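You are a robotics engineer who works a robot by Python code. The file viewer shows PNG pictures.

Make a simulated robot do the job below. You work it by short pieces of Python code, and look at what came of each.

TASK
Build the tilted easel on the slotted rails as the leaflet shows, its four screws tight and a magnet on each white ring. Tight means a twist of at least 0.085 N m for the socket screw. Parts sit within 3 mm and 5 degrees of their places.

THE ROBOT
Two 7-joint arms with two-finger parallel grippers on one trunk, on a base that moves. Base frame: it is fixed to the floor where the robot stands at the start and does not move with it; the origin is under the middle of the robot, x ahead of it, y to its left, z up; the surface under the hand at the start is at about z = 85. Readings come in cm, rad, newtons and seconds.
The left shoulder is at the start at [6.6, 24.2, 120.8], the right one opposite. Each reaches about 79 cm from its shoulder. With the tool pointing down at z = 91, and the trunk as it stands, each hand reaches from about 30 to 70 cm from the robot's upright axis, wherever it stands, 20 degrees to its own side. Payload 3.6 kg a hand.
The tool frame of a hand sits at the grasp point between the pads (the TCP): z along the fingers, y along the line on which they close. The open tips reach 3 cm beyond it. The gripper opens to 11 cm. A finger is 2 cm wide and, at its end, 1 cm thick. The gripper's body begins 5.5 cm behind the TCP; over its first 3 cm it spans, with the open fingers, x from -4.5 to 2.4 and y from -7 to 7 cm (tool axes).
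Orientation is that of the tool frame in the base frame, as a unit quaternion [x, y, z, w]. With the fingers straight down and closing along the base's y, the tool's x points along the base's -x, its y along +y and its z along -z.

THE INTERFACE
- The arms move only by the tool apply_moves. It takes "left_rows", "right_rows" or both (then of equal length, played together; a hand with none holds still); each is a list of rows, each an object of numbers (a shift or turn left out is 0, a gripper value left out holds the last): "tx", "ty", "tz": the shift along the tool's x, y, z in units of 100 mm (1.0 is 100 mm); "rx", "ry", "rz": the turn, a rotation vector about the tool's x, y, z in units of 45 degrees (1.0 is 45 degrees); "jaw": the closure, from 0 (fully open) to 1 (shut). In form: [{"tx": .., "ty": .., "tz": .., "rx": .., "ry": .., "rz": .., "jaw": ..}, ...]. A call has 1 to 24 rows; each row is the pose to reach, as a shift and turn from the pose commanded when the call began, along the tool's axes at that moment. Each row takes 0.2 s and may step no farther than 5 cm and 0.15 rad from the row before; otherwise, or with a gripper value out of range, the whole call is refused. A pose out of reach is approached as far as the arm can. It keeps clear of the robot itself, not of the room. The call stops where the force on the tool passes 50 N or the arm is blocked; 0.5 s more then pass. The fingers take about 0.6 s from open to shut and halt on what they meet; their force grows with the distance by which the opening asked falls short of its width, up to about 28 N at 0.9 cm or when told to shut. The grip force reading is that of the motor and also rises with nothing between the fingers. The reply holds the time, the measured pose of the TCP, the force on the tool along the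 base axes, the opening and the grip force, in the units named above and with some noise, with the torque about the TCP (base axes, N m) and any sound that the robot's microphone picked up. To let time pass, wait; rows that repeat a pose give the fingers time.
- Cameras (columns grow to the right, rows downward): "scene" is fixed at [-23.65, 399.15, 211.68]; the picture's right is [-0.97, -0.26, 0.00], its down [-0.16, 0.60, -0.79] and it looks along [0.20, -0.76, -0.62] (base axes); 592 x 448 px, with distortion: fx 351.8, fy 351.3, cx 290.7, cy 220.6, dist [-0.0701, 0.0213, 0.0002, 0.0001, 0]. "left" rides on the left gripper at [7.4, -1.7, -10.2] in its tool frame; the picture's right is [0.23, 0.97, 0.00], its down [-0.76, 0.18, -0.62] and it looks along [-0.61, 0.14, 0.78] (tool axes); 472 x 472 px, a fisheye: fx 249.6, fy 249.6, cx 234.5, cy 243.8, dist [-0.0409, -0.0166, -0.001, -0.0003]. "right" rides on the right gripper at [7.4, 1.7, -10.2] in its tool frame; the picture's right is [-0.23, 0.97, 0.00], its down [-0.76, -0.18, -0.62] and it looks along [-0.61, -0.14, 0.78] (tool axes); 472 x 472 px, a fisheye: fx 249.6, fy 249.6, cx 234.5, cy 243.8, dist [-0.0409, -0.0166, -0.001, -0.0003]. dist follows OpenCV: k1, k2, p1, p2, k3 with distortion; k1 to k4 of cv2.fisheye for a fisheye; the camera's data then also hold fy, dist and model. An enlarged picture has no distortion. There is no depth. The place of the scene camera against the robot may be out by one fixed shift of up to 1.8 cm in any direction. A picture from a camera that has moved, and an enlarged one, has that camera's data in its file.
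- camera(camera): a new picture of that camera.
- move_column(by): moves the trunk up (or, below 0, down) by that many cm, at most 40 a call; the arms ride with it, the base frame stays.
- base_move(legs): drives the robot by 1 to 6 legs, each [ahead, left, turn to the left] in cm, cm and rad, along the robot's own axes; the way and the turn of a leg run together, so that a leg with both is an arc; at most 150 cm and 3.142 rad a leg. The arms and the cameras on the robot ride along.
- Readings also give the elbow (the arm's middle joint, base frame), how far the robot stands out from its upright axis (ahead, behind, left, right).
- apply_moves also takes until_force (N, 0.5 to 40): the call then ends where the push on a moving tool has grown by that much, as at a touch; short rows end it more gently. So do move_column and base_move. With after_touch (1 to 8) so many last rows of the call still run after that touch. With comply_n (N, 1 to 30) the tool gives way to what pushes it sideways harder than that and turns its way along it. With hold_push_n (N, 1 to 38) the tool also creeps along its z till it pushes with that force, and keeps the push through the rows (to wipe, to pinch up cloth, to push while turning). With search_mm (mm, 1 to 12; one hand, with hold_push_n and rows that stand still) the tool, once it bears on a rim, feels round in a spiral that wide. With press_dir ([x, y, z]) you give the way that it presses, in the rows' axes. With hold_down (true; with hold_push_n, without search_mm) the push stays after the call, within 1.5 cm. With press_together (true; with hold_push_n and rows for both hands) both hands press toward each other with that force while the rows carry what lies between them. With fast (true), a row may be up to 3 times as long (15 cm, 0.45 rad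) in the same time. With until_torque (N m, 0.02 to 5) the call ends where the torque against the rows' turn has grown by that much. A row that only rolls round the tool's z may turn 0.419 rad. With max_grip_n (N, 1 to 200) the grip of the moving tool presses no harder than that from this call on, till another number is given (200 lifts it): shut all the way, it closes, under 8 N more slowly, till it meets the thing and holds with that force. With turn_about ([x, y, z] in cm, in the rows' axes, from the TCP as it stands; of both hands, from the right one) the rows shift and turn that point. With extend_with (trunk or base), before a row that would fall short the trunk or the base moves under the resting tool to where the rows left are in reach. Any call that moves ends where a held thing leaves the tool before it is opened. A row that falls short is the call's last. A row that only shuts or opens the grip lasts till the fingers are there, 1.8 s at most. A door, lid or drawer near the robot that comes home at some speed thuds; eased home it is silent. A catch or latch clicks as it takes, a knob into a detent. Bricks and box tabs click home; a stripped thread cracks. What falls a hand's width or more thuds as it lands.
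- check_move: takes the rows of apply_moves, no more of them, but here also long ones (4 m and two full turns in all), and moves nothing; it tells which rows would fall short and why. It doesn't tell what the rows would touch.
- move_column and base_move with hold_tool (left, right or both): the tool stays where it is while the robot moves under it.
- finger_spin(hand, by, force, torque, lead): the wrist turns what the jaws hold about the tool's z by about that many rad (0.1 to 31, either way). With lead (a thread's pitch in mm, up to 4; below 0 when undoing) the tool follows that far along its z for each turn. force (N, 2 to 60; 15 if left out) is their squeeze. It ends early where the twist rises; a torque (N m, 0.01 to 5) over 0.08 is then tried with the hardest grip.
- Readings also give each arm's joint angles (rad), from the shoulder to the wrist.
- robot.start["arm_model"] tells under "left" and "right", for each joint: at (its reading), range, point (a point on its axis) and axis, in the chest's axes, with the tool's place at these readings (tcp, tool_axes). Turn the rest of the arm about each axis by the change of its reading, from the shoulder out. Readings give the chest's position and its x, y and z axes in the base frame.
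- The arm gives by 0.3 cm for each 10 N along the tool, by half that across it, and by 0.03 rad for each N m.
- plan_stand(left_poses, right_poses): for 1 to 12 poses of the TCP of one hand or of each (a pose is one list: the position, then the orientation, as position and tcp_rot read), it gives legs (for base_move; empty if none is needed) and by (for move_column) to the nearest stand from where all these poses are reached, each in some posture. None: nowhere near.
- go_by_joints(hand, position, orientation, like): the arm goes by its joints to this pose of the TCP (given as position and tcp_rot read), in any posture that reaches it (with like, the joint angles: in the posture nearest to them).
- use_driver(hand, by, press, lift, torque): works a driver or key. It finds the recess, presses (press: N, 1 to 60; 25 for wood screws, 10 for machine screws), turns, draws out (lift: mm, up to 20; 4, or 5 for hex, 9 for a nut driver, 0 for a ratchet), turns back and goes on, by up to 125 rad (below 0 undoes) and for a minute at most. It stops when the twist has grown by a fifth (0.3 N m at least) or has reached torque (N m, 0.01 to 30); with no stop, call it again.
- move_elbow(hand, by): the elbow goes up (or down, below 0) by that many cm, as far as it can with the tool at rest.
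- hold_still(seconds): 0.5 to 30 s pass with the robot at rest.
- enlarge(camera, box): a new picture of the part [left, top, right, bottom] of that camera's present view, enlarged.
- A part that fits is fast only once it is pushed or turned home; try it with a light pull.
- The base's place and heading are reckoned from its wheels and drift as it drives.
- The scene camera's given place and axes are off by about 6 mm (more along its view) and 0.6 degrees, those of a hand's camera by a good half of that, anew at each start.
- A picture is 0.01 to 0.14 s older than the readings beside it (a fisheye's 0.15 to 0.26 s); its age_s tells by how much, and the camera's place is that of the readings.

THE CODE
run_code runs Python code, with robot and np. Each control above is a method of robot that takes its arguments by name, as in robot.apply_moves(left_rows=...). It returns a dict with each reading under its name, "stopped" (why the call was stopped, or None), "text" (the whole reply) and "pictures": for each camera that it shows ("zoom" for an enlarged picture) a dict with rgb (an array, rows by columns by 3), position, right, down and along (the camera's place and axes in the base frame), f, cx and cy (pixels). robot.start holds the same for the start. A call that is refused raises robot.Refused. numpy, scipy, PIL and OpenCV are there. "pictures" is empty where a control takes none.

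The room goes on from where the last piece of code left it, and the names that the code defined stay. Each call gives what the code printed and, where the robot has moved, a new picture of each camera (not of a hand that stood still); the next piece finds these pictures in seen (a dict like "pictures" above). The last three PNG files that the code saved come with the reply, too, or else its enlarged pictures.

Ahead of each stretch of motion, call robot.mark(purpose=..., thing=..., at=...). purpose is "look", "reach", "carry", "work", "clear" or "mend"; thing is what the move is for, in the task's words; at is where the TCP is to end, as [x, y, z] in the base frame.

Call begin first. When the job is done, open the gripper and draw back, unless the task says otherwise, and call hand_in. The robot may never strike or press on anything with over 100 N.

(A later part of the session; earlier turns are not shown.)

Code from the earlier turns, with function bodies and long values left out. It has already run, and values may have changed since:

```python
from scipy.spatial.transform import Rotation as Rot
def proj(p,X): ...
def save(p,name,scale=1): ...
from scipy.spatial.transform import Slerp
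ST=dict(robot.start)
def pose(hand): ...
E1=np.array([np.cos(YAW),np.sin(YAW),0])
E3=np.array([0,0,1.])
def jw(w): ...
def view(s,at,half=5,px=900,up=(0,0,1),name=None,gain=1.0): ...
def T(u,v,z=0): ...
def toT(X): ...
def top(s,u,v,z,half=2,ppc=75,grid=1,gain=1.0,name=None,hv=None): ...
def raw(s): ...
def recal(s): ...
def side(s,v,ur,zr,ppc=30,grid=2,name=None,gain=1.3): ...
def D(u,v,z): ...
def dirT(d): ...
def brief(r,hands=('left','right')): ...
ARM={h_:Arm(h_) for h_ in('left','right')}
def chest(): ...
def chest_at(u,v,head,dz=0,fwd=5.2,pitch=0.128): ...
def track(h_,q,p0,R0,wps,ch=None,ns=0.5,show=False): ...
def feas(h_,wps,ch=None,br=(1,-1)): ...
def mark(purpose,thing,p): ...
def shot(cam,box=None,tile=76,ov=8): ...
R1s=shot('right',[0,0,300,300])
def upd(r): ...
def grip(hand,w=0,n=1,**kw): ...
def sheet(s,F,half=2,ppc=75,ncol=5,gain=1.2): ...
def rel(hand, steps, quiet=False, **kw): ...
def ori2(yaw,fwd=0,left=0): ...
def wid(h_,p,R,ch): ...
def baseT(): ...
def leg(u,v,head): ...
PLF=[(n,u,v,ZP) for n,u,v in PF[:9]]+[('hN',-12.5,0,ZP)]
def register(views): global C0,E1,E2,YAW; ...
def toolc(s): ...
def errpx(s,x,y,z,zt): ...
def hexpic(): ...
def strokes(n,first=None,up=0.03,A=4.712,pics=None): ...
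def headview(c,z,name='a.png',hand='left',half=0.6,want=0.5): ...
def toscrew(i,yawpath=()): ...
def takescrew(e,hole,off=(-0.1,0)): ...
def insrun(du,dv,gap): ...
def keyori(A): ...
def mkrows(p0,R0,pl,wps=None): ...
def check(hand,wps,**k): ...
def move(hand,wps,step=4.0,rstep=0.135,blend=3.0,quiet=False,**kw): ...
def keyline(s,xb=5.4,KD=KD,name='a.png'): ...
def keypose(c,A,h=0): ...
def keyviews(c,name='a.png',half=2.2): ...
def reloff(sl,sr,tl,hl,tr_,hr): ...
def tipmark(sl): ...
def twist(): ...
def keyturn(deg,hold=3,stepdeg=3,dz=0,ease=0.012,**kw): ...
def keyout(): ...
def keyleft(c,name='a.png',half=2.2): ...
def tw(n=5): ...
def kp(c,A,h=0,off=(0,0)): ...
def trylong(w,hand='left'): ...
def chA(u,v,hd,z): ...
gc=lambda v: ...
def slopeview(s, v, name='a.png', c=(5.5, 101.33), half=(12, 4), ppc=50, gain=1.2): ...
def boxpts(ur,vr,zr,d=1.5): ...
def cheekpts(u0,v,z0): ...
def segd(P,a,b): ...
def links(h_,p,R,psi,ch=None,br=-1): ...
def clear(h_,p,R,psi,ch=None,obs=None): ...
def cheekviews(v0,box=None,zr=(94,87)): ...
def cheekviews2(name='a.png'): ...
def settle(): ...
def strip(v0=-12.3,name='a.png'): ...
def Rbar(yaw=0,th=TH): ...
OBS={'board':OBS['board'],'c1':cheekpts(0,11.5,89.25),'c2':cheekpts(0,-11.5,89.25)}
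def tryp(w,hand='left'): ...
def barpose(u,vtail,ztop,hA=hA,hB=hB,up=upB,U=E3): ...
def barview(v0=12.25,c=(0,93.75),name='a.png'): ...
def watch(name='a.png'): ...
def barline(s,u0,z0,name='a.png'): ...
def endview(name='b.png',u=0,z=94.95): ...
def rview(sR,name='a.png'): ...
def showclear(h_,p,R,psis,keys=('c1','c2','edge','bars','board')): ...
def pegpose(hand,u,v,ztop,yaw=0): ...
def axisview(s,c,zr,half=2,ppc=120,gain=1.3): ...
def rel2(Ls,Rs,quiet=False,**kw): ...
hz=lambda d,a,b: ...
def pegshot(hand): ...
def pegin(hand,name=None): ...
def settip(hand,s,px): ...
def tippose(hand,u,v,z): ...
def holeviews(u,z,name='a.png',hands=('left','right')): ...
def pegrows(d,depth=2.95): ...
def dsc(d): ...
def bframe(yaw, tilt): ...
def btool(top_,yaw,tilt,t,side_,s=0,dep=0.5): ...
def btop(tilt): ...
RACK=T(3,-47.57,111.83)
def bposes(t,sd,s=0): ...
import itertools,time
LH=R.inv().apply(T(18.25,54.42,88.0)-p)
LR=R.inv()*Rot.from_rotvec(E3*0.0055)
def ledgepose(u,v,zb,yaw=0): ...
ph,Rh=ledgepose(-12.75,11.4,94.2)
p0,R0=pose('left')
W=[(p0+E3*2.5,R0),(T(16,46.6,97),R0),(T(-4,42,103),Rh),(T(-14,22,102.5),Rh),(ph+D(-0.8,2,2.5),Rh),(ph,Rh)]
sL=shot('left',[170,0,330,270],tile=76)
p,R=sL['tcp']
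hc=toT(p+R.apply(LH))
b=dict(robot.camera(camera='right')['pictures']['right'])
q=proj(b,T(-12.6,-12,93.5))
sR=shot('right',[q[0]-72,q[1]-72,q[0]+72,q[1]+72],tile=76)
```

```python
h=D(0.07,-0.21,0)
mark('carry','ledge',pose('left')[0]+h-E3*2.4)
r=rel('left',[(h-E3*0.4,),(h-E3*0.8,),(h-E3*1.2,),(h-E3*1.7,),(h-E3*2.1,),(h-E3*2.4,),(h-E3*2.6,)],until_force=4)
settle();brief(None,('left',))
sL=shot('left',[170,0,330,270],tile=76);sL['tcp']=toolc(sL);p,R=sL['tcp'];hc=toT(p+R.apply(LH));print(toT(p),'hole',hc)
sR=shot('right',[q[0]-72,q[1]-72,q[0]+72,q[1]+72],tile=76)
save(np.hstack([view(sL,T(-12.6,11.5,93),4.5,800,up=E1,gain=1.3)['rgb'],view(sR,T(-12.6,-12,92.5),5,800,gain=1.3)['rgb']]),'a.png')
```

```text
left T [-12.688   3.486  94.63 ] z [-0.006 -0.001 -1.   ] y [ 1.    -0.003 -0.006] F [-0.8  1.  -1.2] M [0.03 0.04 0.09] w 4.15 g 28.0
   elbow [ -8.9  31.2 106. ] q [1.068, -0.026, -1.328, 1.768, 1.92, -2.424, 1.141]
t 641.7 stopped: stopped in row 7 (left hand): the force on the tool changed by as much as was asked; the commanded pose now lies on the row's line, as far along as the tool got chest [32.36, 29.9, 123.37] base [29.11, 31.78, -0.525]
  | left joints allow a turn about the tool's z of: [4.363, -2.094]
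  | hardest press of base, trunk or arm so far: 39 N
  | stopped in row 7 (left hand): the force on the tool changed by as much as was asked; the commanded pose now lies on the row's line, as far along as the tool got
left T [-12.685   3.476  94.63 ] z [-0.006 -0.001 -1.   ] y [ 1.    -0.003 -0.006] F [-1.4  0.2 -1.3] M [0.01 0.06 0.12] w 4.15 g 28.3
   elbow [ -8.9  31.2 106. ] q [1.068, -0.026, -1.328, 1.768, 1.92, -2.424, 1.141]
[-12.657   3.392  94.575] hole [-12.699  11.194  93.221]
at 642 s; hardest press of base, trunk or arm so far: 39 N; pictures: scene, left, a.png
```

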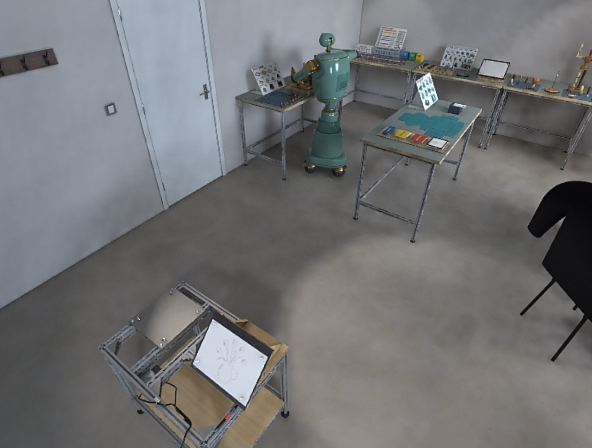

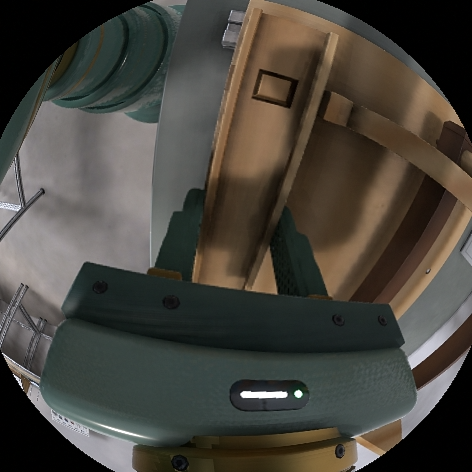

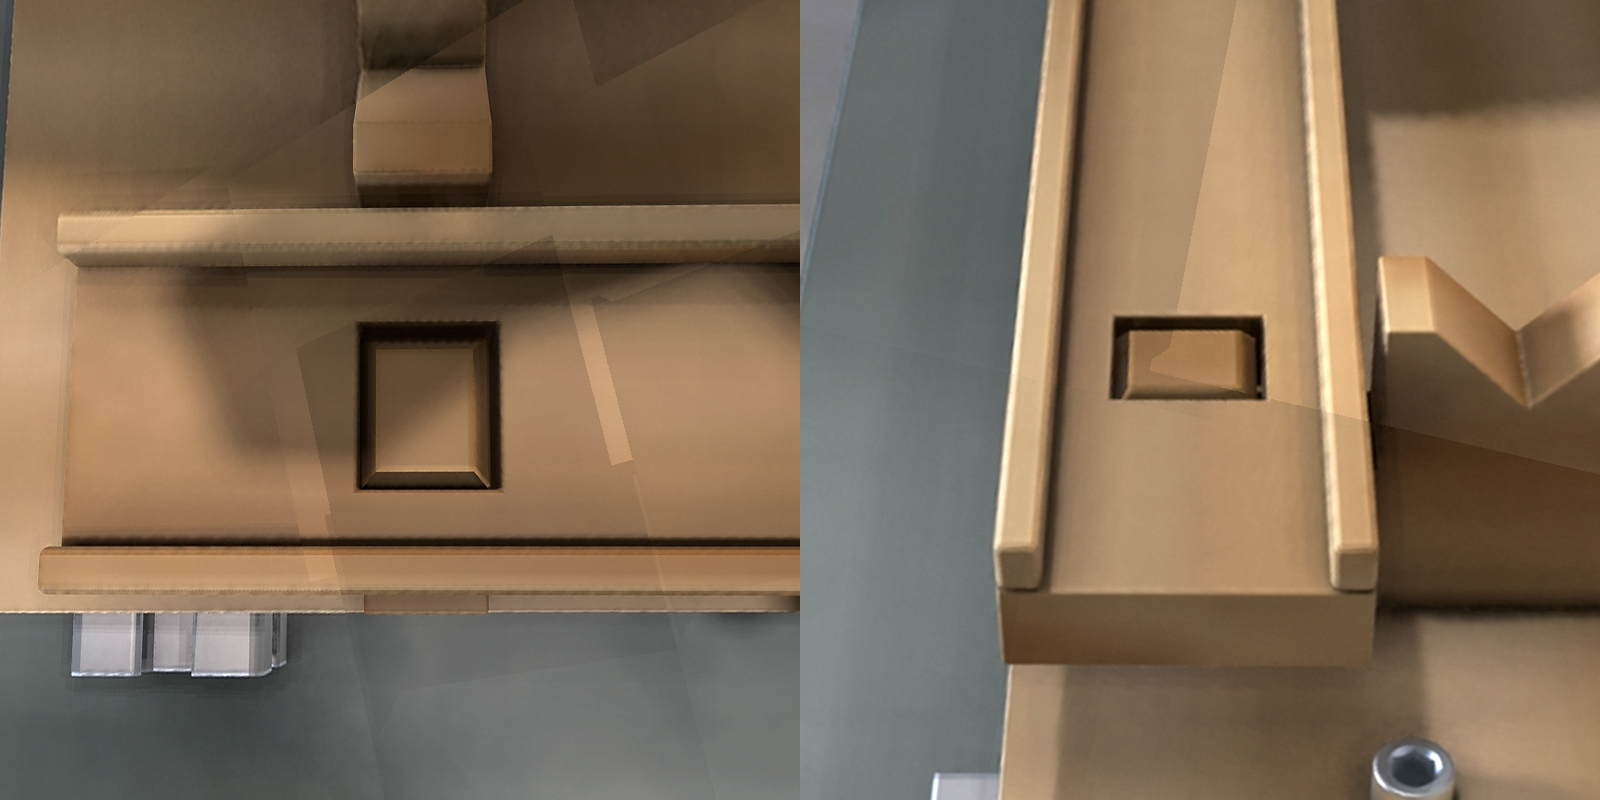

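```python
mark('clear','ledge',pose('left')[0])
grip('left',5.6)
settle()
sL=shot('left',[170,0,330,270],tile=76);sL['tcp']=toolc(sL)
sR=shot('right',[q[0]-72,q[1]-72,q[0]+72,q[1]+72],tile=76)
save(np.hstack([view(sL,T(-12.6,11.5,93),4.5,800,up=E1,gain=1.3)['rgb'],view(sR,T(-12.6,-12,92.5),5,800,gain=1.3)['rgb']]),'a.png')
save(np.vstack([side(sR,-12.3,(-17,-7),(95,88.5),ppc=100,grid=0.5),side(sR,-15.5,(-17,-7),(95,90),ppc=100,grid=0.5)]),'b.png')
```

```text
left T [-12.633   3.453  94.6  ] z [-0.006 -0.001 -1.   ] y [ 1.    -0.003 -0.006] F [ 0.1 -0.9  0.2] M [ 0.    0.   -0.01] w 5.64 g 0.0
   elbow [ -9.1  31.3 106.2] q [1.066, -0.028, -1.328, 1.765, 1.918, -2.423, 1.138]
t 642.9 stopped: None chest [32.38, 29.89, 123.37] base [29.11, 31.78, -0.525]
  | left joints allow a turn about the tool's z of: [4.363, -2.094]
  | hardest press of base, trunk or arm so far: 39 N
at 643 s; hardest press of base, trunk or arm so far: 39 N; pictures: scene, left, a.png, b.png
```

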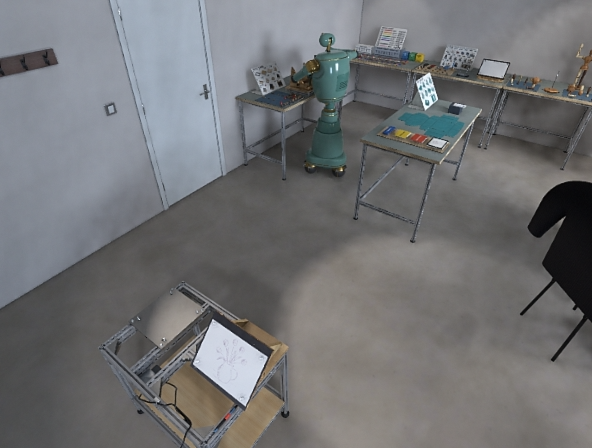

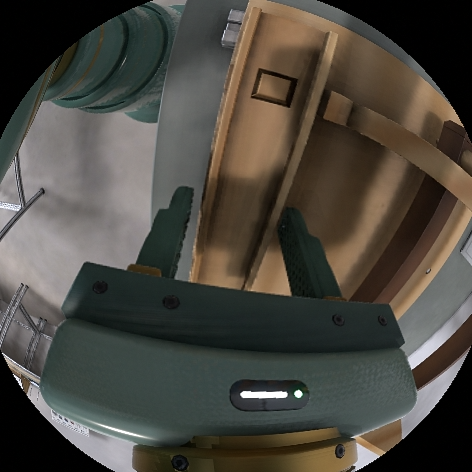

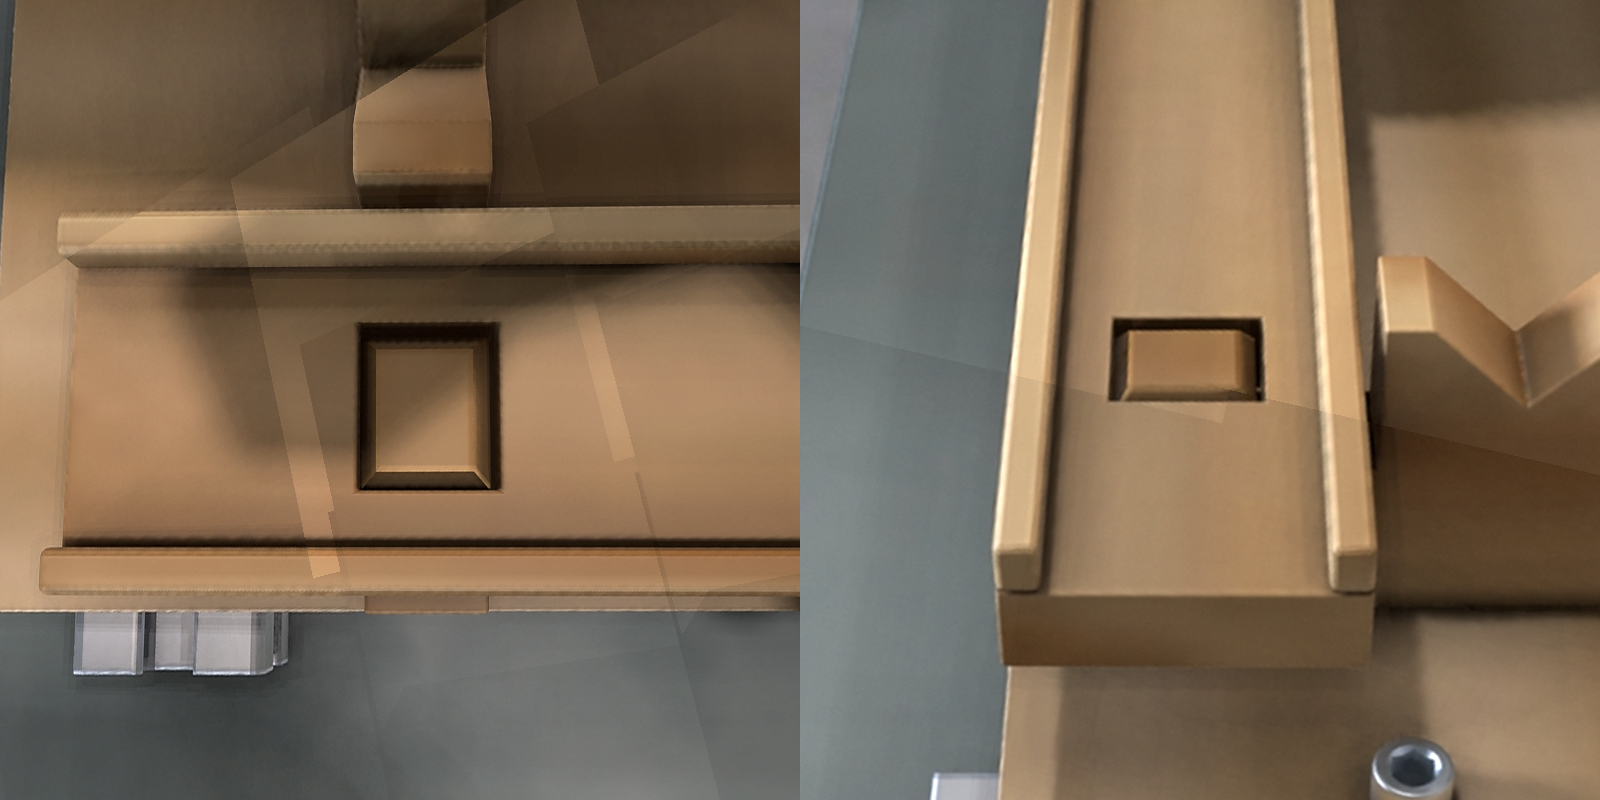

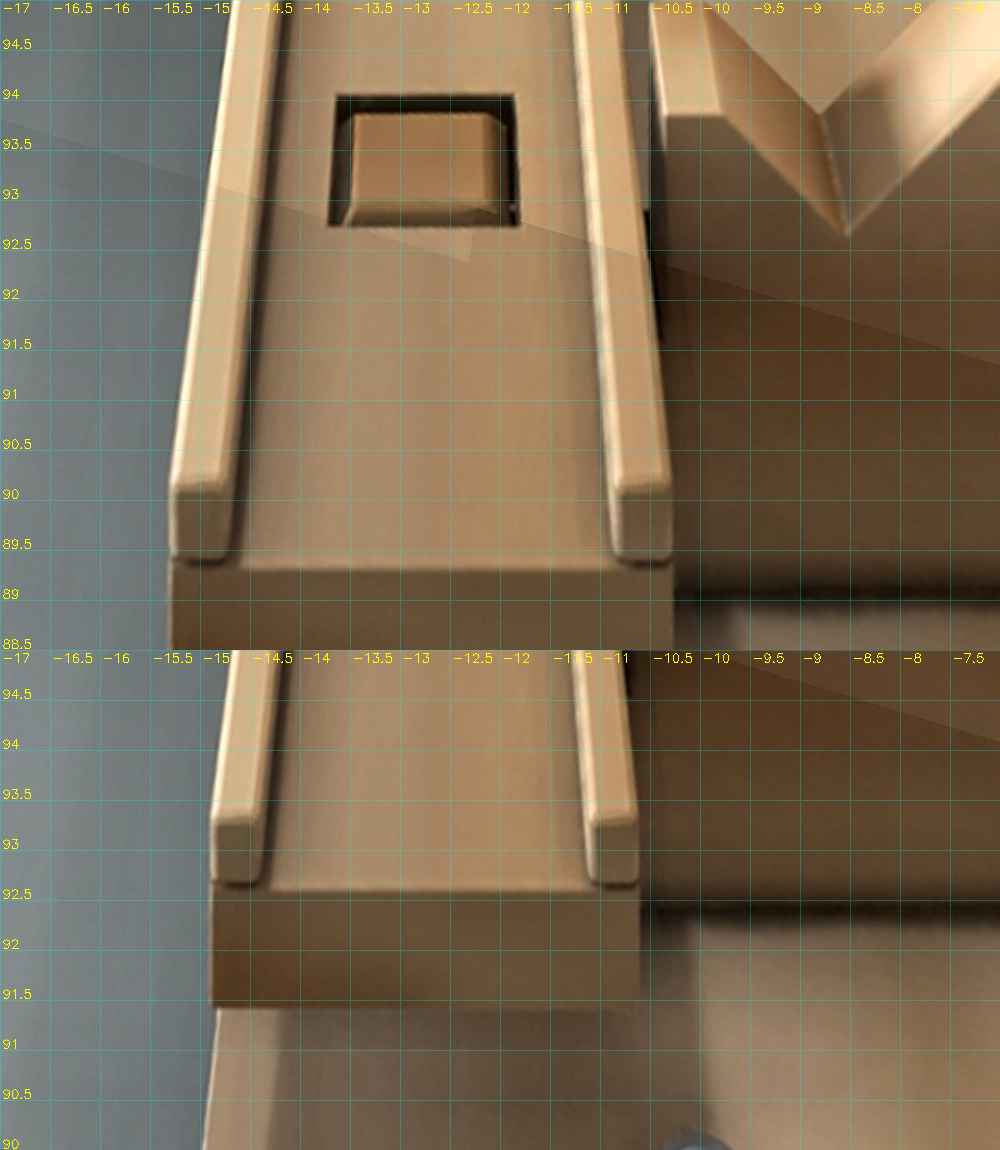

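```python
for n in ['R0s','R1s','R2s','R3s','R4s','R5s','R6s','R7s','sA','sB','sC','sa','sb','sc','s0']:
    s=globals()[n];print(n,s.get('cam'),toT(s['position']).round(0),len(s.get('tiles',[])),proj(s,T(3,-47.5,98)).round())
ims=[view(globals()[n],T(3,-47.5,96),20,520,gain=1.3)['rgb'] for n in ['R0s','R1s','R2s','R3s','R4s','R5s']]
save(np.vstack([np.hstack(ims[:3]),np.hstack(ims[3:])]),'a.png')
```

```text
R0s right [-28. -14. 128.] 28 [ 53. 250.]
R1s right [ 10. -58. 134.] 22 [176. 139.]
R2s right [-20. -24. 129.] 15 [51. 32.]
R3s right [-22.  -8.  94.] 15 [131. -39.]
R4s right [-23.  -9.  92.] 15 [120. -35.]
R5s right [-28.  -8.  89.] 15 [101. -27.]
R6s right [ -6. -31. 133.] 26 [356. 108.]
R7s right [  0. -41. 140.] 29 [276. 145.]
sA None [-223.  341.  212.] 0 [744. -49.]
sB None [-223.  341.  212.] 0 [349. 173.]
sC None [-223.  341.  212.] 0 [905. 115.]
sa left [-11.  23. 103.] 1 [273. 441.]
sb left [ -7.  23. 103.] 1 [381. 413.]
sc None [-223.  341.  212.] 0 [326.  67.]
s0 left [  3.  61. 101.] 10 [269. -32.]
at 643 s; hardest press of base, trunk or arm so far: 39 N; pictures: a.png
```

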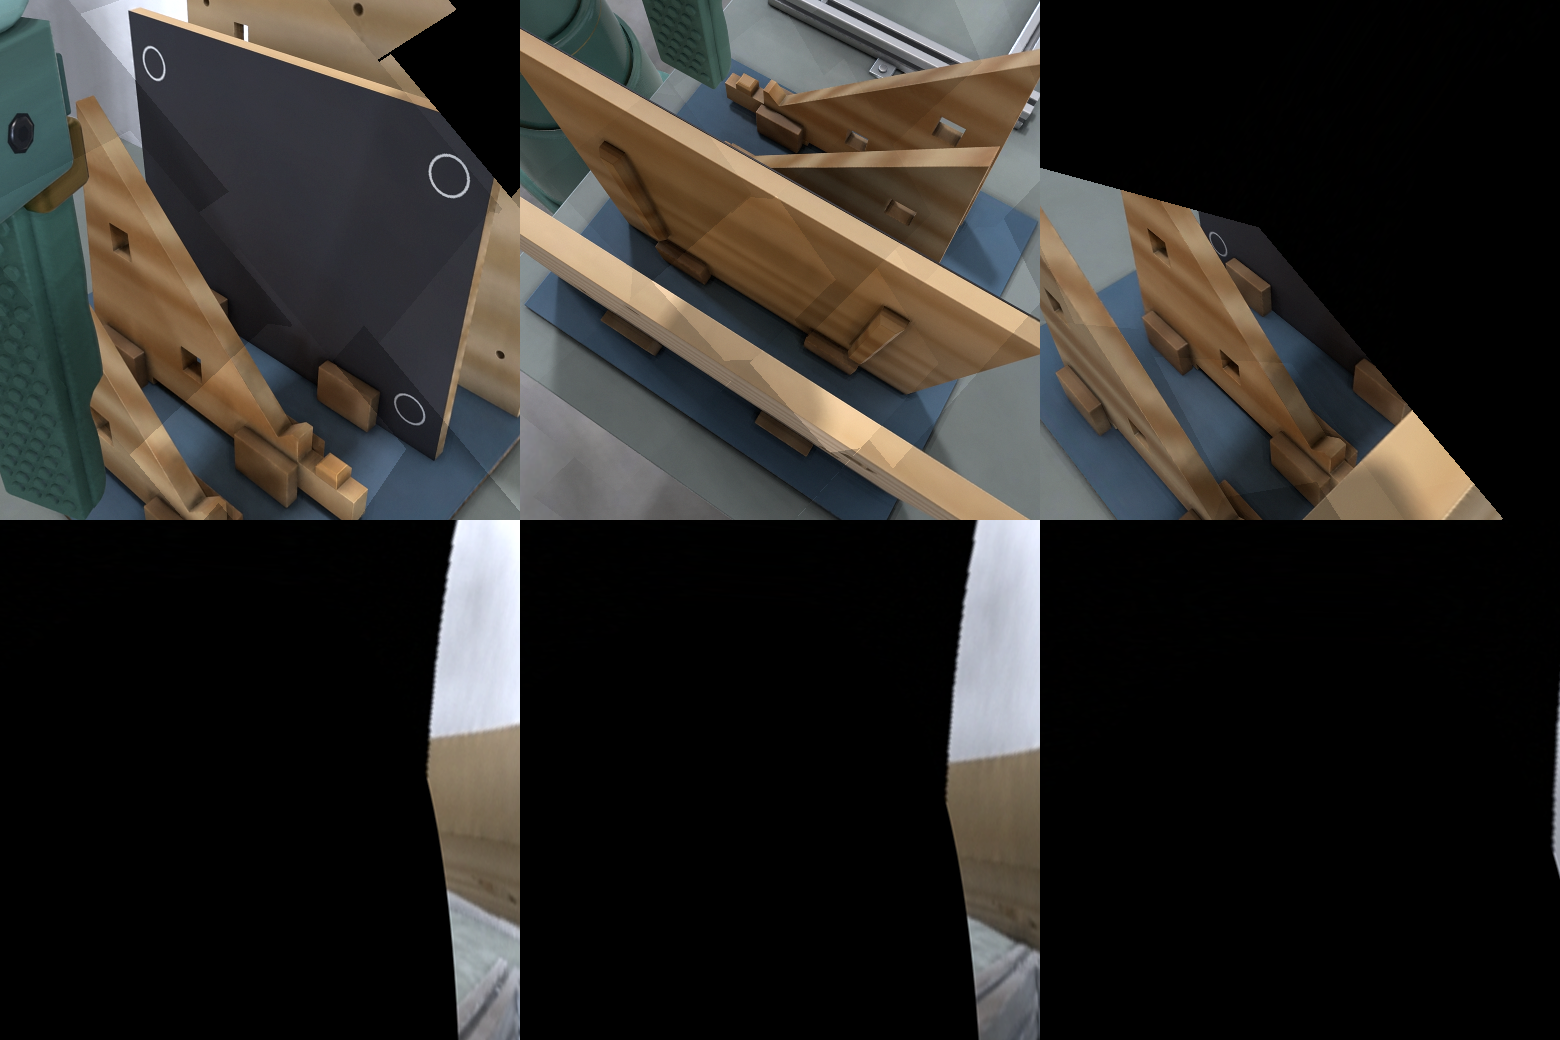

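```python
save(view(R1s,T(3,-48,98),17,1300,gain=1.3),'a.png')
print(toT(R1s['position']))
```

```text
[  9.526 -58.337 134.167]
at 643 s; hardest press of base, trunk or arm so far: 39 N; pictures: a.png
```

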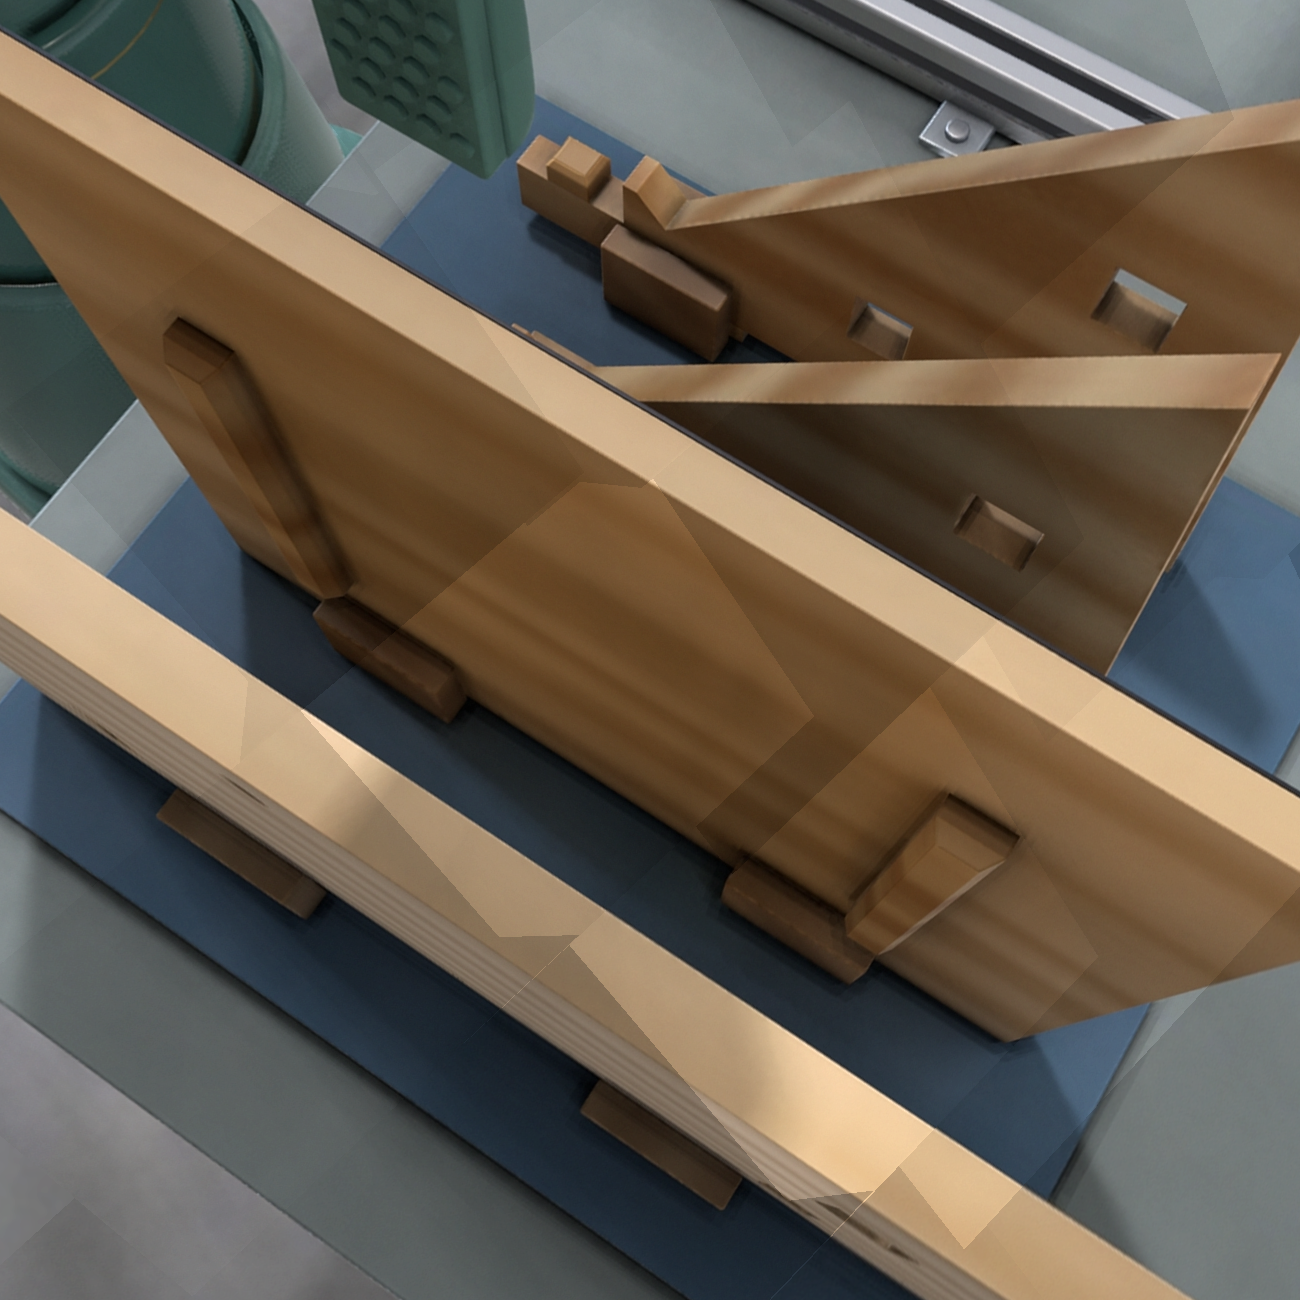

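```python
def chB(u,v,hd,z): return chest_at(u,v,hd,z-120.94,fwd=np.interp(z,[120.94,123.5,132,142],[5.2,3.7,2.0,0.3]),pitch=np.interp(z,[120.94,123.5,132,142],[0.128,0.108,0.058,0.005]))
def bpts(top_,yaw,tilt):
    br,bd,bn=bframe(yaw,tilt);return np.array([top_+a*br+b*bd for a in np.linspace(-15.5,15.5,17) for b in np.linspace(0,26,9)])
BP=[(RACK,0,0),(RACK+E3*10,0,0),(T(-2,-38,123),45,5),(T(-4,-24,123),85,10),(btop(15)+E3*3,90,15),(btop(30),90,30),(btop(45),90,45)]
res=[]
for t in(15,25,35):
  P=[btool(*b,t,-1,0,2.0) for b in BP]
  for u,v,hd,z in itertools.product((-42.5,),(-15,-10,-5,0,5),(10,20,30),(132,137,142)):
    ch=chB(u,v,hd,z);w=[wid('right',p,R,ch) for p,R in P];res.append((min(x[0] for x in w),t,(u,v,hd,z),[(x[0],int(x[1])) for x in w]))
res.sort(key=lambda r:-r[0])
for r_ in res[:22]: print('  ',r_)
```

```text
(60, 35, (-42.5, -5, 10, 137), [(90, 35), (75, 33), (60, 32), (70, 33), (115, 40), (95, 50), (90, 59)])
   (60, 35, (-42.5, 5, 10, 142), [(100, 43), (90, 41), (60, 39), (60, 37), (110, 38), (85, 49), (90, 59)])
   (55, 35, (-42.5, -10, 20, 142), [(90, 33), (80, 29), (55, 27), (70, 30), (130, 40), (105, 50), (90, 59)])
   (55, 35, (-42.5, -5, 20, 142), [(95, 35), (75, 32), (55, 30), (60, 31), (115, 37), (105, 48), (85, 57)])
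   (55, 35, (-42.5, 0, 10, 137), [(90, 38), (75, 36), (55, 35), (55, 34), (110, 38), (85, 48), (70, 58)])
   (50, 35, (-42.5, -10, 10, 132), [(85, 30), (50, 30), (50, 29), (75, 32), (110, 42), (95, 50), (85, 59)])
   (50, 35, (-42.5, -10, 20, 137), [(85, 30), (55, 28), (50, 26), (65, 28), (120, 38), (105, 48), (85, 56)])
   (50, 35, (-42.5, 0, 20, 142), [(85, 38), (75, 35), (50, 34), (50, 32), (105, 36), (100, 46), (80, 56)])
   (45, 25, (-42.5, -5, 20, 142), [(100, 37), (60, 34), (45, 31), (55, 30), (110, 39), (95, 49), (90, 59)])
   (45, 25, (-42.5, 0, 10, 137), [(90, 40), (60, 38), (45, 35), (50, 34), (100, 40), (75, 50), (65, 59)])
   (45, 25, (-42.5, 0, 20, 142), [(90, 40), (65, 37), (45, 34), (45, 32), (100, 37), (90, 47), (60, 57)])
   (45, 35, (-42.5, -5, 10, 132), [(85, 33), (55, 33), (45, 31), (60, 32), (100, 39), (85, 48), (75, 57)])
   (45, 35, (-42.5, -5, 20, 137), [(80, 33), (60, 31), (45, 29), (45, 29), (110, 36), (95, 46), (80, 55)])
   (40, 25, (-42.5, -10, 20, 137), [(90, 32), (45, 30), (40, 27), (60, 29), (105, 40), (90, 49), (85, 58)])
   (40, 25, (-42.5, -5, 10, 132), [(75, 35), (45, 35), (40, 32), (55, 33), (95, 41), (70, 50), (55, 59)])
   (40, 35, (-42.5, -5, 30, 142), [(75, 34), (65, 31), (40, 29), (45, 28), (110, 33), (110, 44), (85, 53)])
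   (40, 35, (-42.5, 0, 10, 132), [(80, 36), (55, 36), (45, 34), (40, 34), (100, 37), (75, 47), (55, 56)])
   (40, 35, (-42.5, 0, 20, 137), [(75, 36), (65, 34), (40, 33), (40, 31), (100, 34), (90, 44), (65, 53)])
   (40, 35, (-42.5, 5, 10, 137), [(95, 41), (75, 40), (50, 38), (40, 36), (100, 37), (80, 47), (55, 57)])
   (40, 35, (-42.5, 5, 20, 142), [(85, 42), (70, 39), (45, 38), (40, 35), (95, 34), (95, 45), (60, 55)])
   (35, 15, (-42.5, 0, 20, 142), [(100, 41), (45, 39), (35, 34), (40, 31), (95, 38), (85, 49), (50, 59)])
   (35, 25, (-42.5, -10, 20, 132), [(55, 30), (35, 30), (35, 27), (45, 29), (100, 40), (85, 48), (60, 56)])
at 643 s; hardest press of base, trunk or arm so far: 39 N; pictures: none, as the robot has not moved
```

```python
print(ARM['right'].tab[0][[0,-1]])
TB,DEP=25,1.6
for st in((-43,-4,22,139),(-43,0,18,139)):
    ch=chB(*st);print(st)
    P=[btool(*b,TB,-1,0,DEP) for b in BP]
    feas('right',P,ch,br=(-1,))
    for b,(p,R) in zip(BP,P):
        o=[]
        for psi in(20,40,60,80,100):
            c=clear('right',p,R,psi,ch,obs={'b':bpts(*b)});o.append((psi,float(c[1]),float(min(c[2]['b'][:2])))) if c else None
        print('   ',o)
print(ST['right_joint angles'])
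```

```text
[18.98  60.275]
(-43, -4, 22, 139)
[  3. -48. 110.] L36  -1:[(-60, 80), (165, 165), (175, 195)][ 1.4 -2.4  0.6]
[  3. -48. 120.] L34  -1:[(30, 70), (180, 195)][ 1.9 -2.4  1. ]
[ -2. -38. 121.] L31  -1:[(35, 70), (180, 195)][ 2.5 -2.6  0.8]
[ -4. -24. 121.] L30  -1:[(45, 85)][ 2.6 -2.4  0.6]
[ -3.  -0. 120.] L38  -1:[(30, 130)][ 2.2 -2.2  0.8]
[  3.  -0. 114.] L48  -1:[(25, 110)][ 2.3 -2.2  0.5]
[  8.  -0. 111.] L57  -1:[(25, 75), (135, 135)][ 2.5 -2.4  0.3]
    [(20, 0.47, 9.4), (40, 0.47, 11.1), (60, 0.47, 13.8), (80, 0.16, 15.6), (100, -0.33, 15.6)]
    [(20, -1.0, 4.5), (40, 0.39, 7.7), (60, 0.39, 11.7), (80, -0.09, 14.9), (100, -0.68, 15.6)]
    [(20, -1.0, 6.0), (40, 0.27, 7.5), (60, 0.27, 11.1), (80, -0.12, 14.5), (100, -0.71, 15.6)]
    [(20, -1.0, 5.6), (40, -0.02, 7.4), (60, 0.22, 10.9), (80, 0.22, 14.3), (100, -0.78, 15.6)]
    [(20, -1.0, 4.8), (40, 0.49, 7.5), (60, 0.52, 11.3), (80, 0.52, 14.5), (100, 0.52, 15.6)]
    [(20, -0.05, 7.8), (40, 0.54, 9.4), (60, 0.54, 12.0), (80, 0.44, 14.4), (100, 0.25, 15.6)]
    [(20, 0.07, 10.7), (40, 0.41, 11.4), (60, 0.26, 12.5), (80, 0.07, 13.6), (100, -0.17, 14.5)]
(-43, 0, 18, 139)
[  3. -48. 110.] L39  -1:[(-60, 85), (160, 195)][ 1.4 -2.3  0.5]
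[  3. -48. 120.] L38  -1:[(-60, -60), (25, 75), (175, 195)][ 1.8 -2.3  0.9]
[ -2. -38. 121.] L35  -1:[(35, 70), (175, 195)][ 2.4 -2.4  0.5]
[ -4. -24. 121.] L33  -1:[(45, 85), (195, 195)][ 2.5 -2.2  0.3]
[ -3.  -0. 120.] L38  -1:[(30, 130)][ 2.3 -2.3  0.7]
[  3.  -0. 114.] L48  -1:[(30, 110)][ 2.4 -2.2  0.4]
[  8.  -0. 111.] L58  -1:[(30, 75), (135, 140)][ 2.5 -2.5  0.3]
    [(20, 0.6, 10.2), (40, 0.6, 11.6), (60, 0.59, 14.0), (80, 0.24, 15.6), (100, -0.3, 15.6)]
    [(20, 0.06, 5.9), (40, 0.53, 8.3), (60, 0.5, 11.8), (80, -0.04, 14.9), (100, -0.72, 15.6)]
    [(20, -1.0, 7.3), (40, 0.3, 8.6), (60, 0.4, 11.7), (80, -0.09, 14.7), (100, -0.75, 15.6)]
    [(20, -1.0, 6.6), (40, -0.18, 8.6), (60, 0.31, 11.5), (80, 0.31, 14.6), (100, -0.69, 15.6)]
    [(20, -1.0, 5.2), (40, 0.44, 7.4), (60, 0.52, 11.1), (80, 0.52, 14.3), (100, 0.52, 15.6)]
    [(20, -1.0, 8.2), (40, 0.46, 9.5), (60, 0.49, 11.9), (80, 0.4, 14.2), (100, 0.22, 15.6)]
    [(20, -0.11, 11.1), (40, 0.32, 11.7), (60, 0.22, 12.5), (80, 0.04, 13.5), (100, -0.2, 14.4)]
[1.34, 1.388, -1.201, 1.937, 2.573, -1.716, -0.696]
at 643 s; hardest press of base, trunk or arm so far: 39 N; pictures: none, as the robot has not moved
```

```python
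mark('clear','ledge',pose('left')[0]+E3*15.5)
r=upd(robot.move_column(by=15.5));brief(r)
c=chest();print(toT(c[0]),baseT(),np.arcsin(-c[1][2,0]))
print(leg(-43,-2,20))
```

```text
left T [-12.736   3.329 110.13 ] z [-0.004 -0.002 -1.   ] y [ 1.    -0.003 -0.004] F [ 0.  -0.9 -0.3] M [-0.    0.01 -0.01] w 5.64 g 0.1
   elbow [ -6.9  31.3 134.2] q [1.468, -0.009, -1.747, 1.676, 1.936, -1.689, 0.813]
right T [-10.825 -22.071 122.28 ] z [-0.002  0.528 -0.849] y [-1.     0.002  0.003] F [0.3 0.7 0. ] M [-0.02 -0.01  0.01] w 2.73 g 0.0
   elbow [-38.4 -38.6 134. ] q [1.045, 1.262, -0.909, 1.822, 2.564, -1.869, -0.606]
t 645.9 stopped: None chest [29.89, 31.38, 138.71] base [29.11, 31.78, -0.525]
  | hardest press of base, trunk or arm so far: 39 N
[-42.718  16.086 138.71 ] (np.float64(-43.58927245961786), np.float64(16.183308092945047), np.float64(-9.335169025138944)) 0.028327280285913966
[-1.1152652731951929, -18.359251449113827, 0.5119952861177298]
at 646 s; hardest press of base, trunk or arm so far: 39 N; pictures: scene, right, left
```

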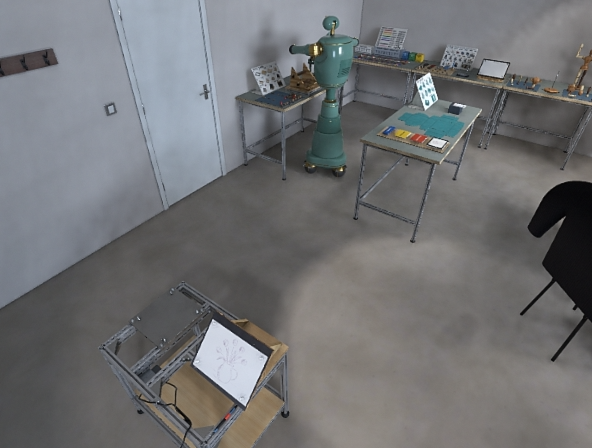

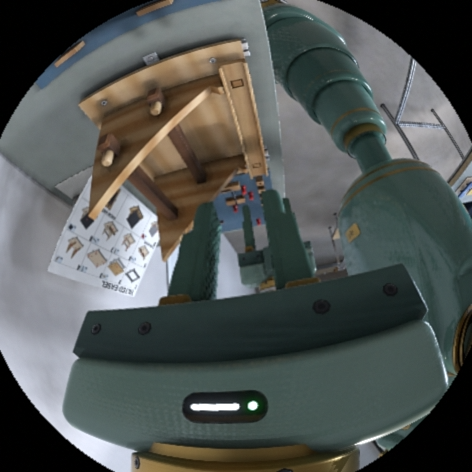

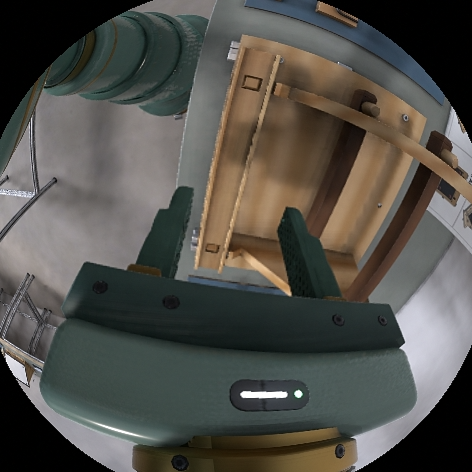

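```python
mark('reach','board',T(4.5,-19,122.3))
r=upd(robot.base_move(legs=[leg(-43,-2,20)]));brief(r);print(baseT())
settle()
sL=shot('left');sR=shot('right')
print(toT(sL['position']),toT(sR['position']))
save(sheet(sL,PLF),'a.png');save(sheet(sR,PLF),'b.png')
```

```text
left T [ -9.782   2.052 110.06 ] z [-0.002 -0.006 -1.   ] y [ 0.879  0.476 -0.005] F [-0.1 -0.1 -0.5] M [ 0.01 -0.01  0.01] w 5.64 g 0.1
   elbow [-17.8  29.5 133.8] q [1.466, -0.005, -1.745, 1.679, 1.934, -1.688, 0.813]
right T [  3.997 -19.505 122.3  ] z [-0.253  0.463 -0.849] y [-0.879 -0.478  0.001] F [ 0.3 -1.   0.1] M [ 0.    0.04 -0.02] w 2.73 g 0.0
   elbow [-12.7 -47.3 134.1] q [1.045, 1.26, -0.909, 1.822, 2.564, -1.871, -0.606]
t 648.1 stopped: None chest [24.2, 15.01, 138.8] base [23.05, 14.49, -0.027]
  | hardest press of base, trunk or arm so far: 39 N
(np.float64(-43.132061281523434), np.float64(-2.1322224191265478), np.float64(19.198129172376053))
[-15.22    7.913 120.647] [  8.333 -30.854 126.863]
at 649 s; hardest press of base, trunk or arm so far: 39 N; pictures: scene, right, left, a.png, b.png
```

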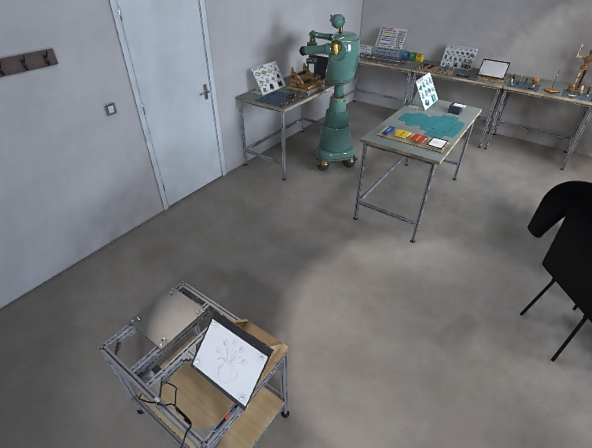

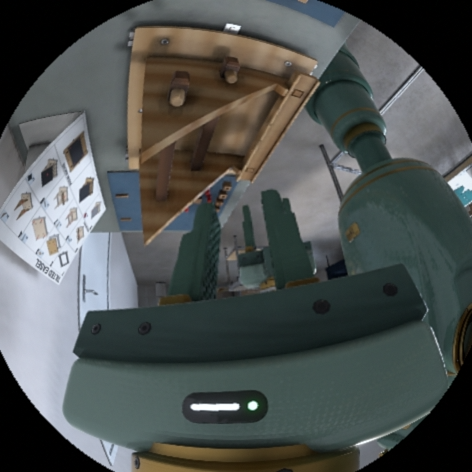

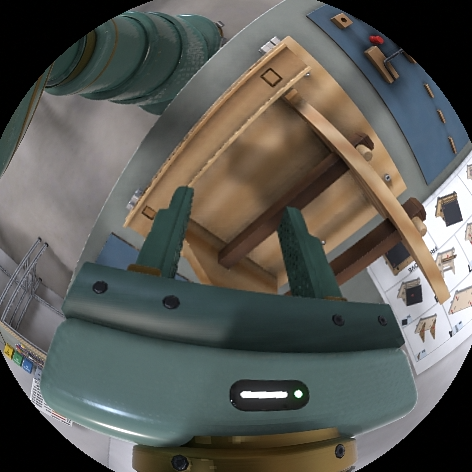

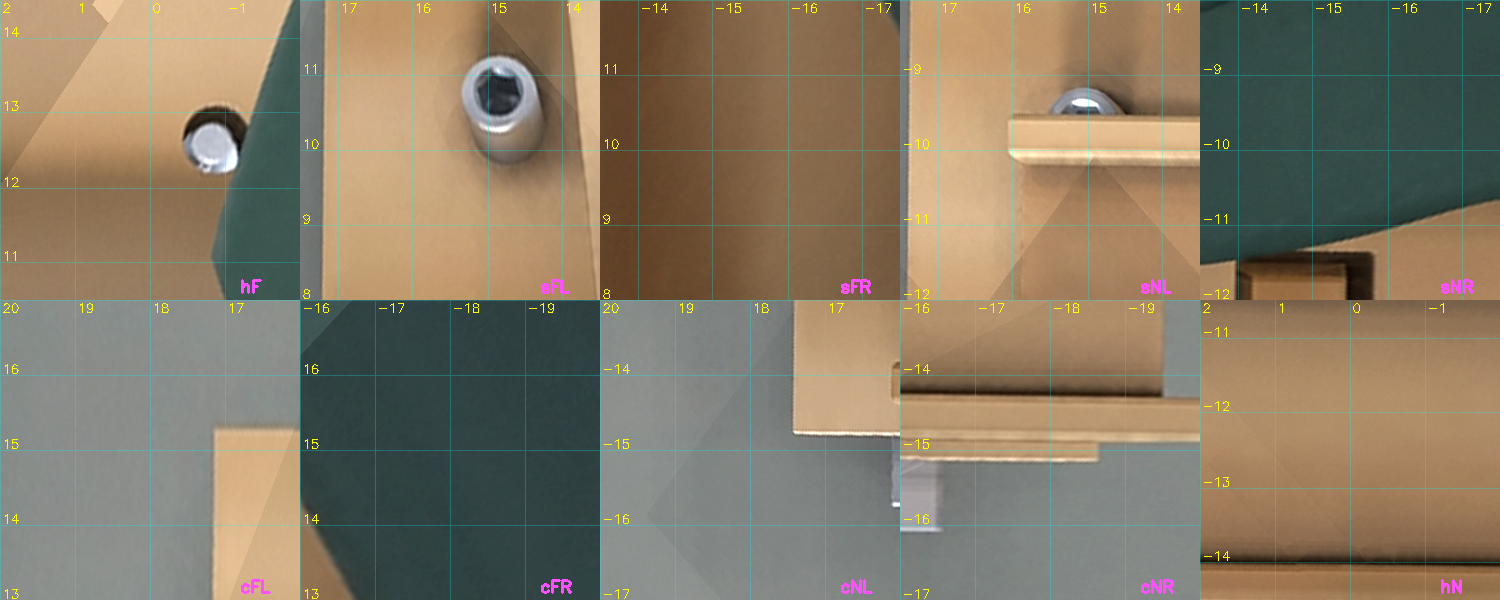

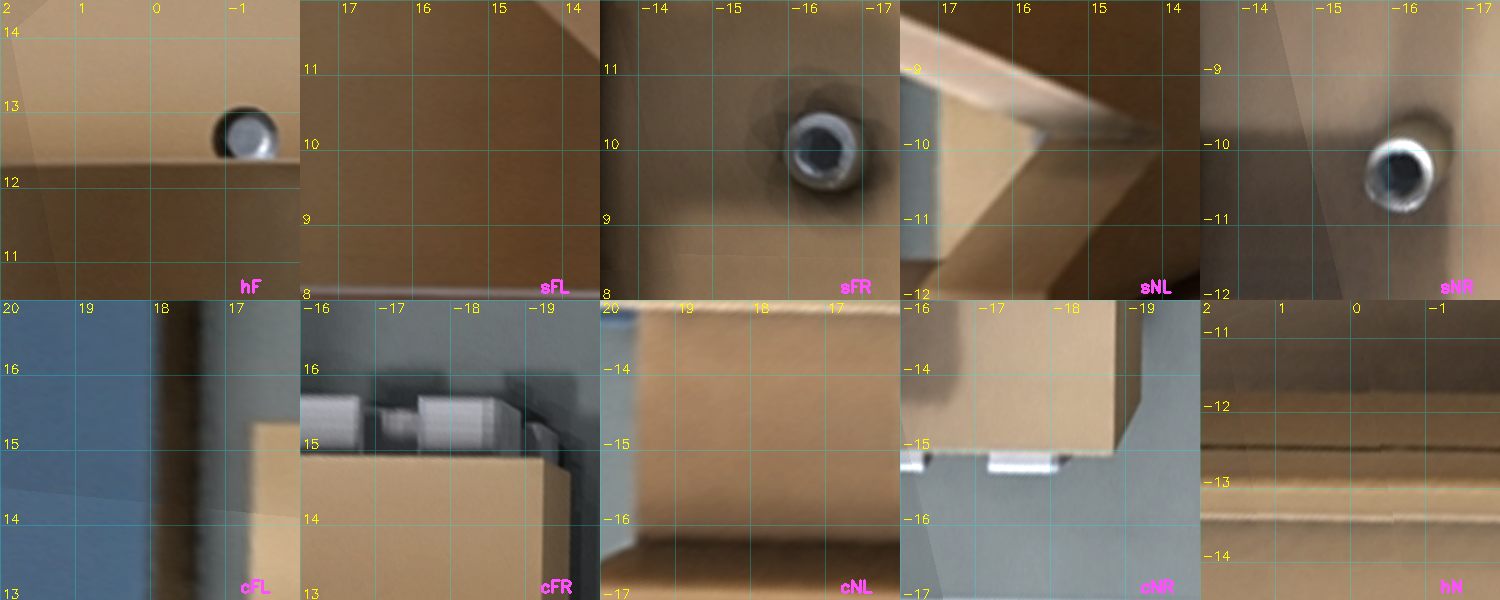

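```python
dL={'hF':(216,139),'sFL':(508,128),'cFL':(214,429),'cNL':(794,433),'cNR':(1098,461)}
dR={'hF':(245,138),'sFR':(828,152),'cFL':(252,423),'cFR':(543,459),'cNR':(1114,453)}
register([(sL,PLF,dL),(sR,PLF,dR)]);print(baseT())
# obstacles follow the frame
OBS['board']=boxpts((-12.5,18.5),(-48.15,-47.0),(86,111.8))
def cheekpts(v): return np.array([T(u,v,z) for u in np.arange(-14.5,10.1,1.2) for z in np.arange(89.5,max(94,101.2+u)+0.01,1.2)]+[T(u,v,101.2+u) for u in np.arange(-8,10.1,1)])
OBS['c1']=cheekpts(11.5);OBS['c2']=cheekpts(-11.5)
TB,DEP=25,1.6
pg,Rg=btool(T(3,-47.57,111.83),0,0,TB,-1,0,DEP);print(toT(pg),dirT(Rg.apply([0,0,1])),dirT(Rg.apply([1,0,0])))
pR0,RR0=pose('right');pL0,RL0=pose('left')
pre=pg-Rg.apply([0,0,7.5])
WR=[(T(2,-33,123),Slerp([0,1],Rot.concatenate([RR0,Rg]))(0.5),jw(3.5)),(pre+D(0,1.5,2.5),Slerp([0,1],Rot.concatenate([RR0,Rg]))(0.92),jw(4)),(pre,Rg,jw(4))]
tryp(WR,'right');print(track('right',np.array(ST['right_joint angles']),pR0,RR0,WR,show=True)[:2])
for R,p in((ori2(-90,0,-35),T(-12,24,108)),(ori2(-90,0,-50),T(-12,24,105)),(ori2(90,0,-50),T(-10,24,105)),(ori2(-135,15,-35),T(-16,22,106)),(ori2(180,20,-30),T(-16,22,108)),(ori2(0,0,-30),T(-8,24,108))):
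    feas('left',[(p,R)],br=(-1,));cp=p+R.apply([7.4,-1.7,-10.2]);d=R.inv().apply(T(-8.4,12,93)-cp);d/=np.linalg.norm(d);print('   cam',toT(cp).round(0),'right,down,along',(np.array([[0.23,0.97,0],[-0.76,0.18,-0.62],[-0.61,0.14,0.78]])@d).round(2))
```

```text
dyaw -0.6843592236747653 dc [-0.211 -0.878] res [0.17 0.24 0.23 0.17 0.09 0.23 0.05 0.29 0.17 0.15]
(np.float64(-43.2388210125198), np.float64(-1.725151461412098), np.float64(19.882488396050817))
[  3.   -47.57 110.23] [ 0.423 -0.    -0.906] [-0.906 -0.    -0.423]
17 every row is in reach 
0.1 [ 1.02  1.3  -0.89  1.84  2.54 -1.82 -0.58] e 0.000 elb [-13. -47. 134.]
1.1 [ 0.93  1.97 -1.07  2.1   2.3  -1.07 -0.28] e 0.000 elb [-29. -53. 146.]
2.6 [ 0.91  2.16 -1.35  2.12  1.73 -0.76  0.57] e 0.000 elb [-33. -53. 149.]
3.0 [ 0.91  2.14 -1.37  2.11  1.66 -0.76  0.67] e 0.000 elb [-33. -53. 148.]
(np.float64(0.00023582081874983947), np.float64(0.3187211769220597))
[-12.  24. 108.] L42  -1:[(20, 130)][ 2.  -2.2 -0.4]
   cam [-14.  36. 112.] right,down,along [ 0.1  -0.34  0.93]
[-12.  24. 105.] L45  -1:[(10, 110)][ 2.1 -2.1 -0.7]
   cam [-14.  37. 106.] right,down,along [ 0.13 -0.4   0.9 ]
[-10.  24. 105.] L47  -1:[(5, 105)][ 2.2 -1.7  2.3]
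   cam [ -8.  27. 117.] right,down,along [-0.07 -0.35  0.93]
[-16.  22. 106.] L35  -1:[(0, 125)][ 1.8 -2.3 -1.4]
   cam [-13.  33. 112.] right,down,along [ 0.11 -0.46  0.88]
[-16.  22. 108.] L32  -1:[(0, 120)][ 1.8 -2.5 -2.1]
   cam [-12.  29. 118.] right,down,along [ 0.02 -0.46  0.88]
[ -8.  24. 108.] L44  -1:[(15, 130)][ 2.  -2.   1.1]
   cam [-15.  28. 118.] right,down,along [-0.09 -0.43  0.89]
at 649 s; hardest press of base, trunk or arm so far: 39 N; pictures: scene
```

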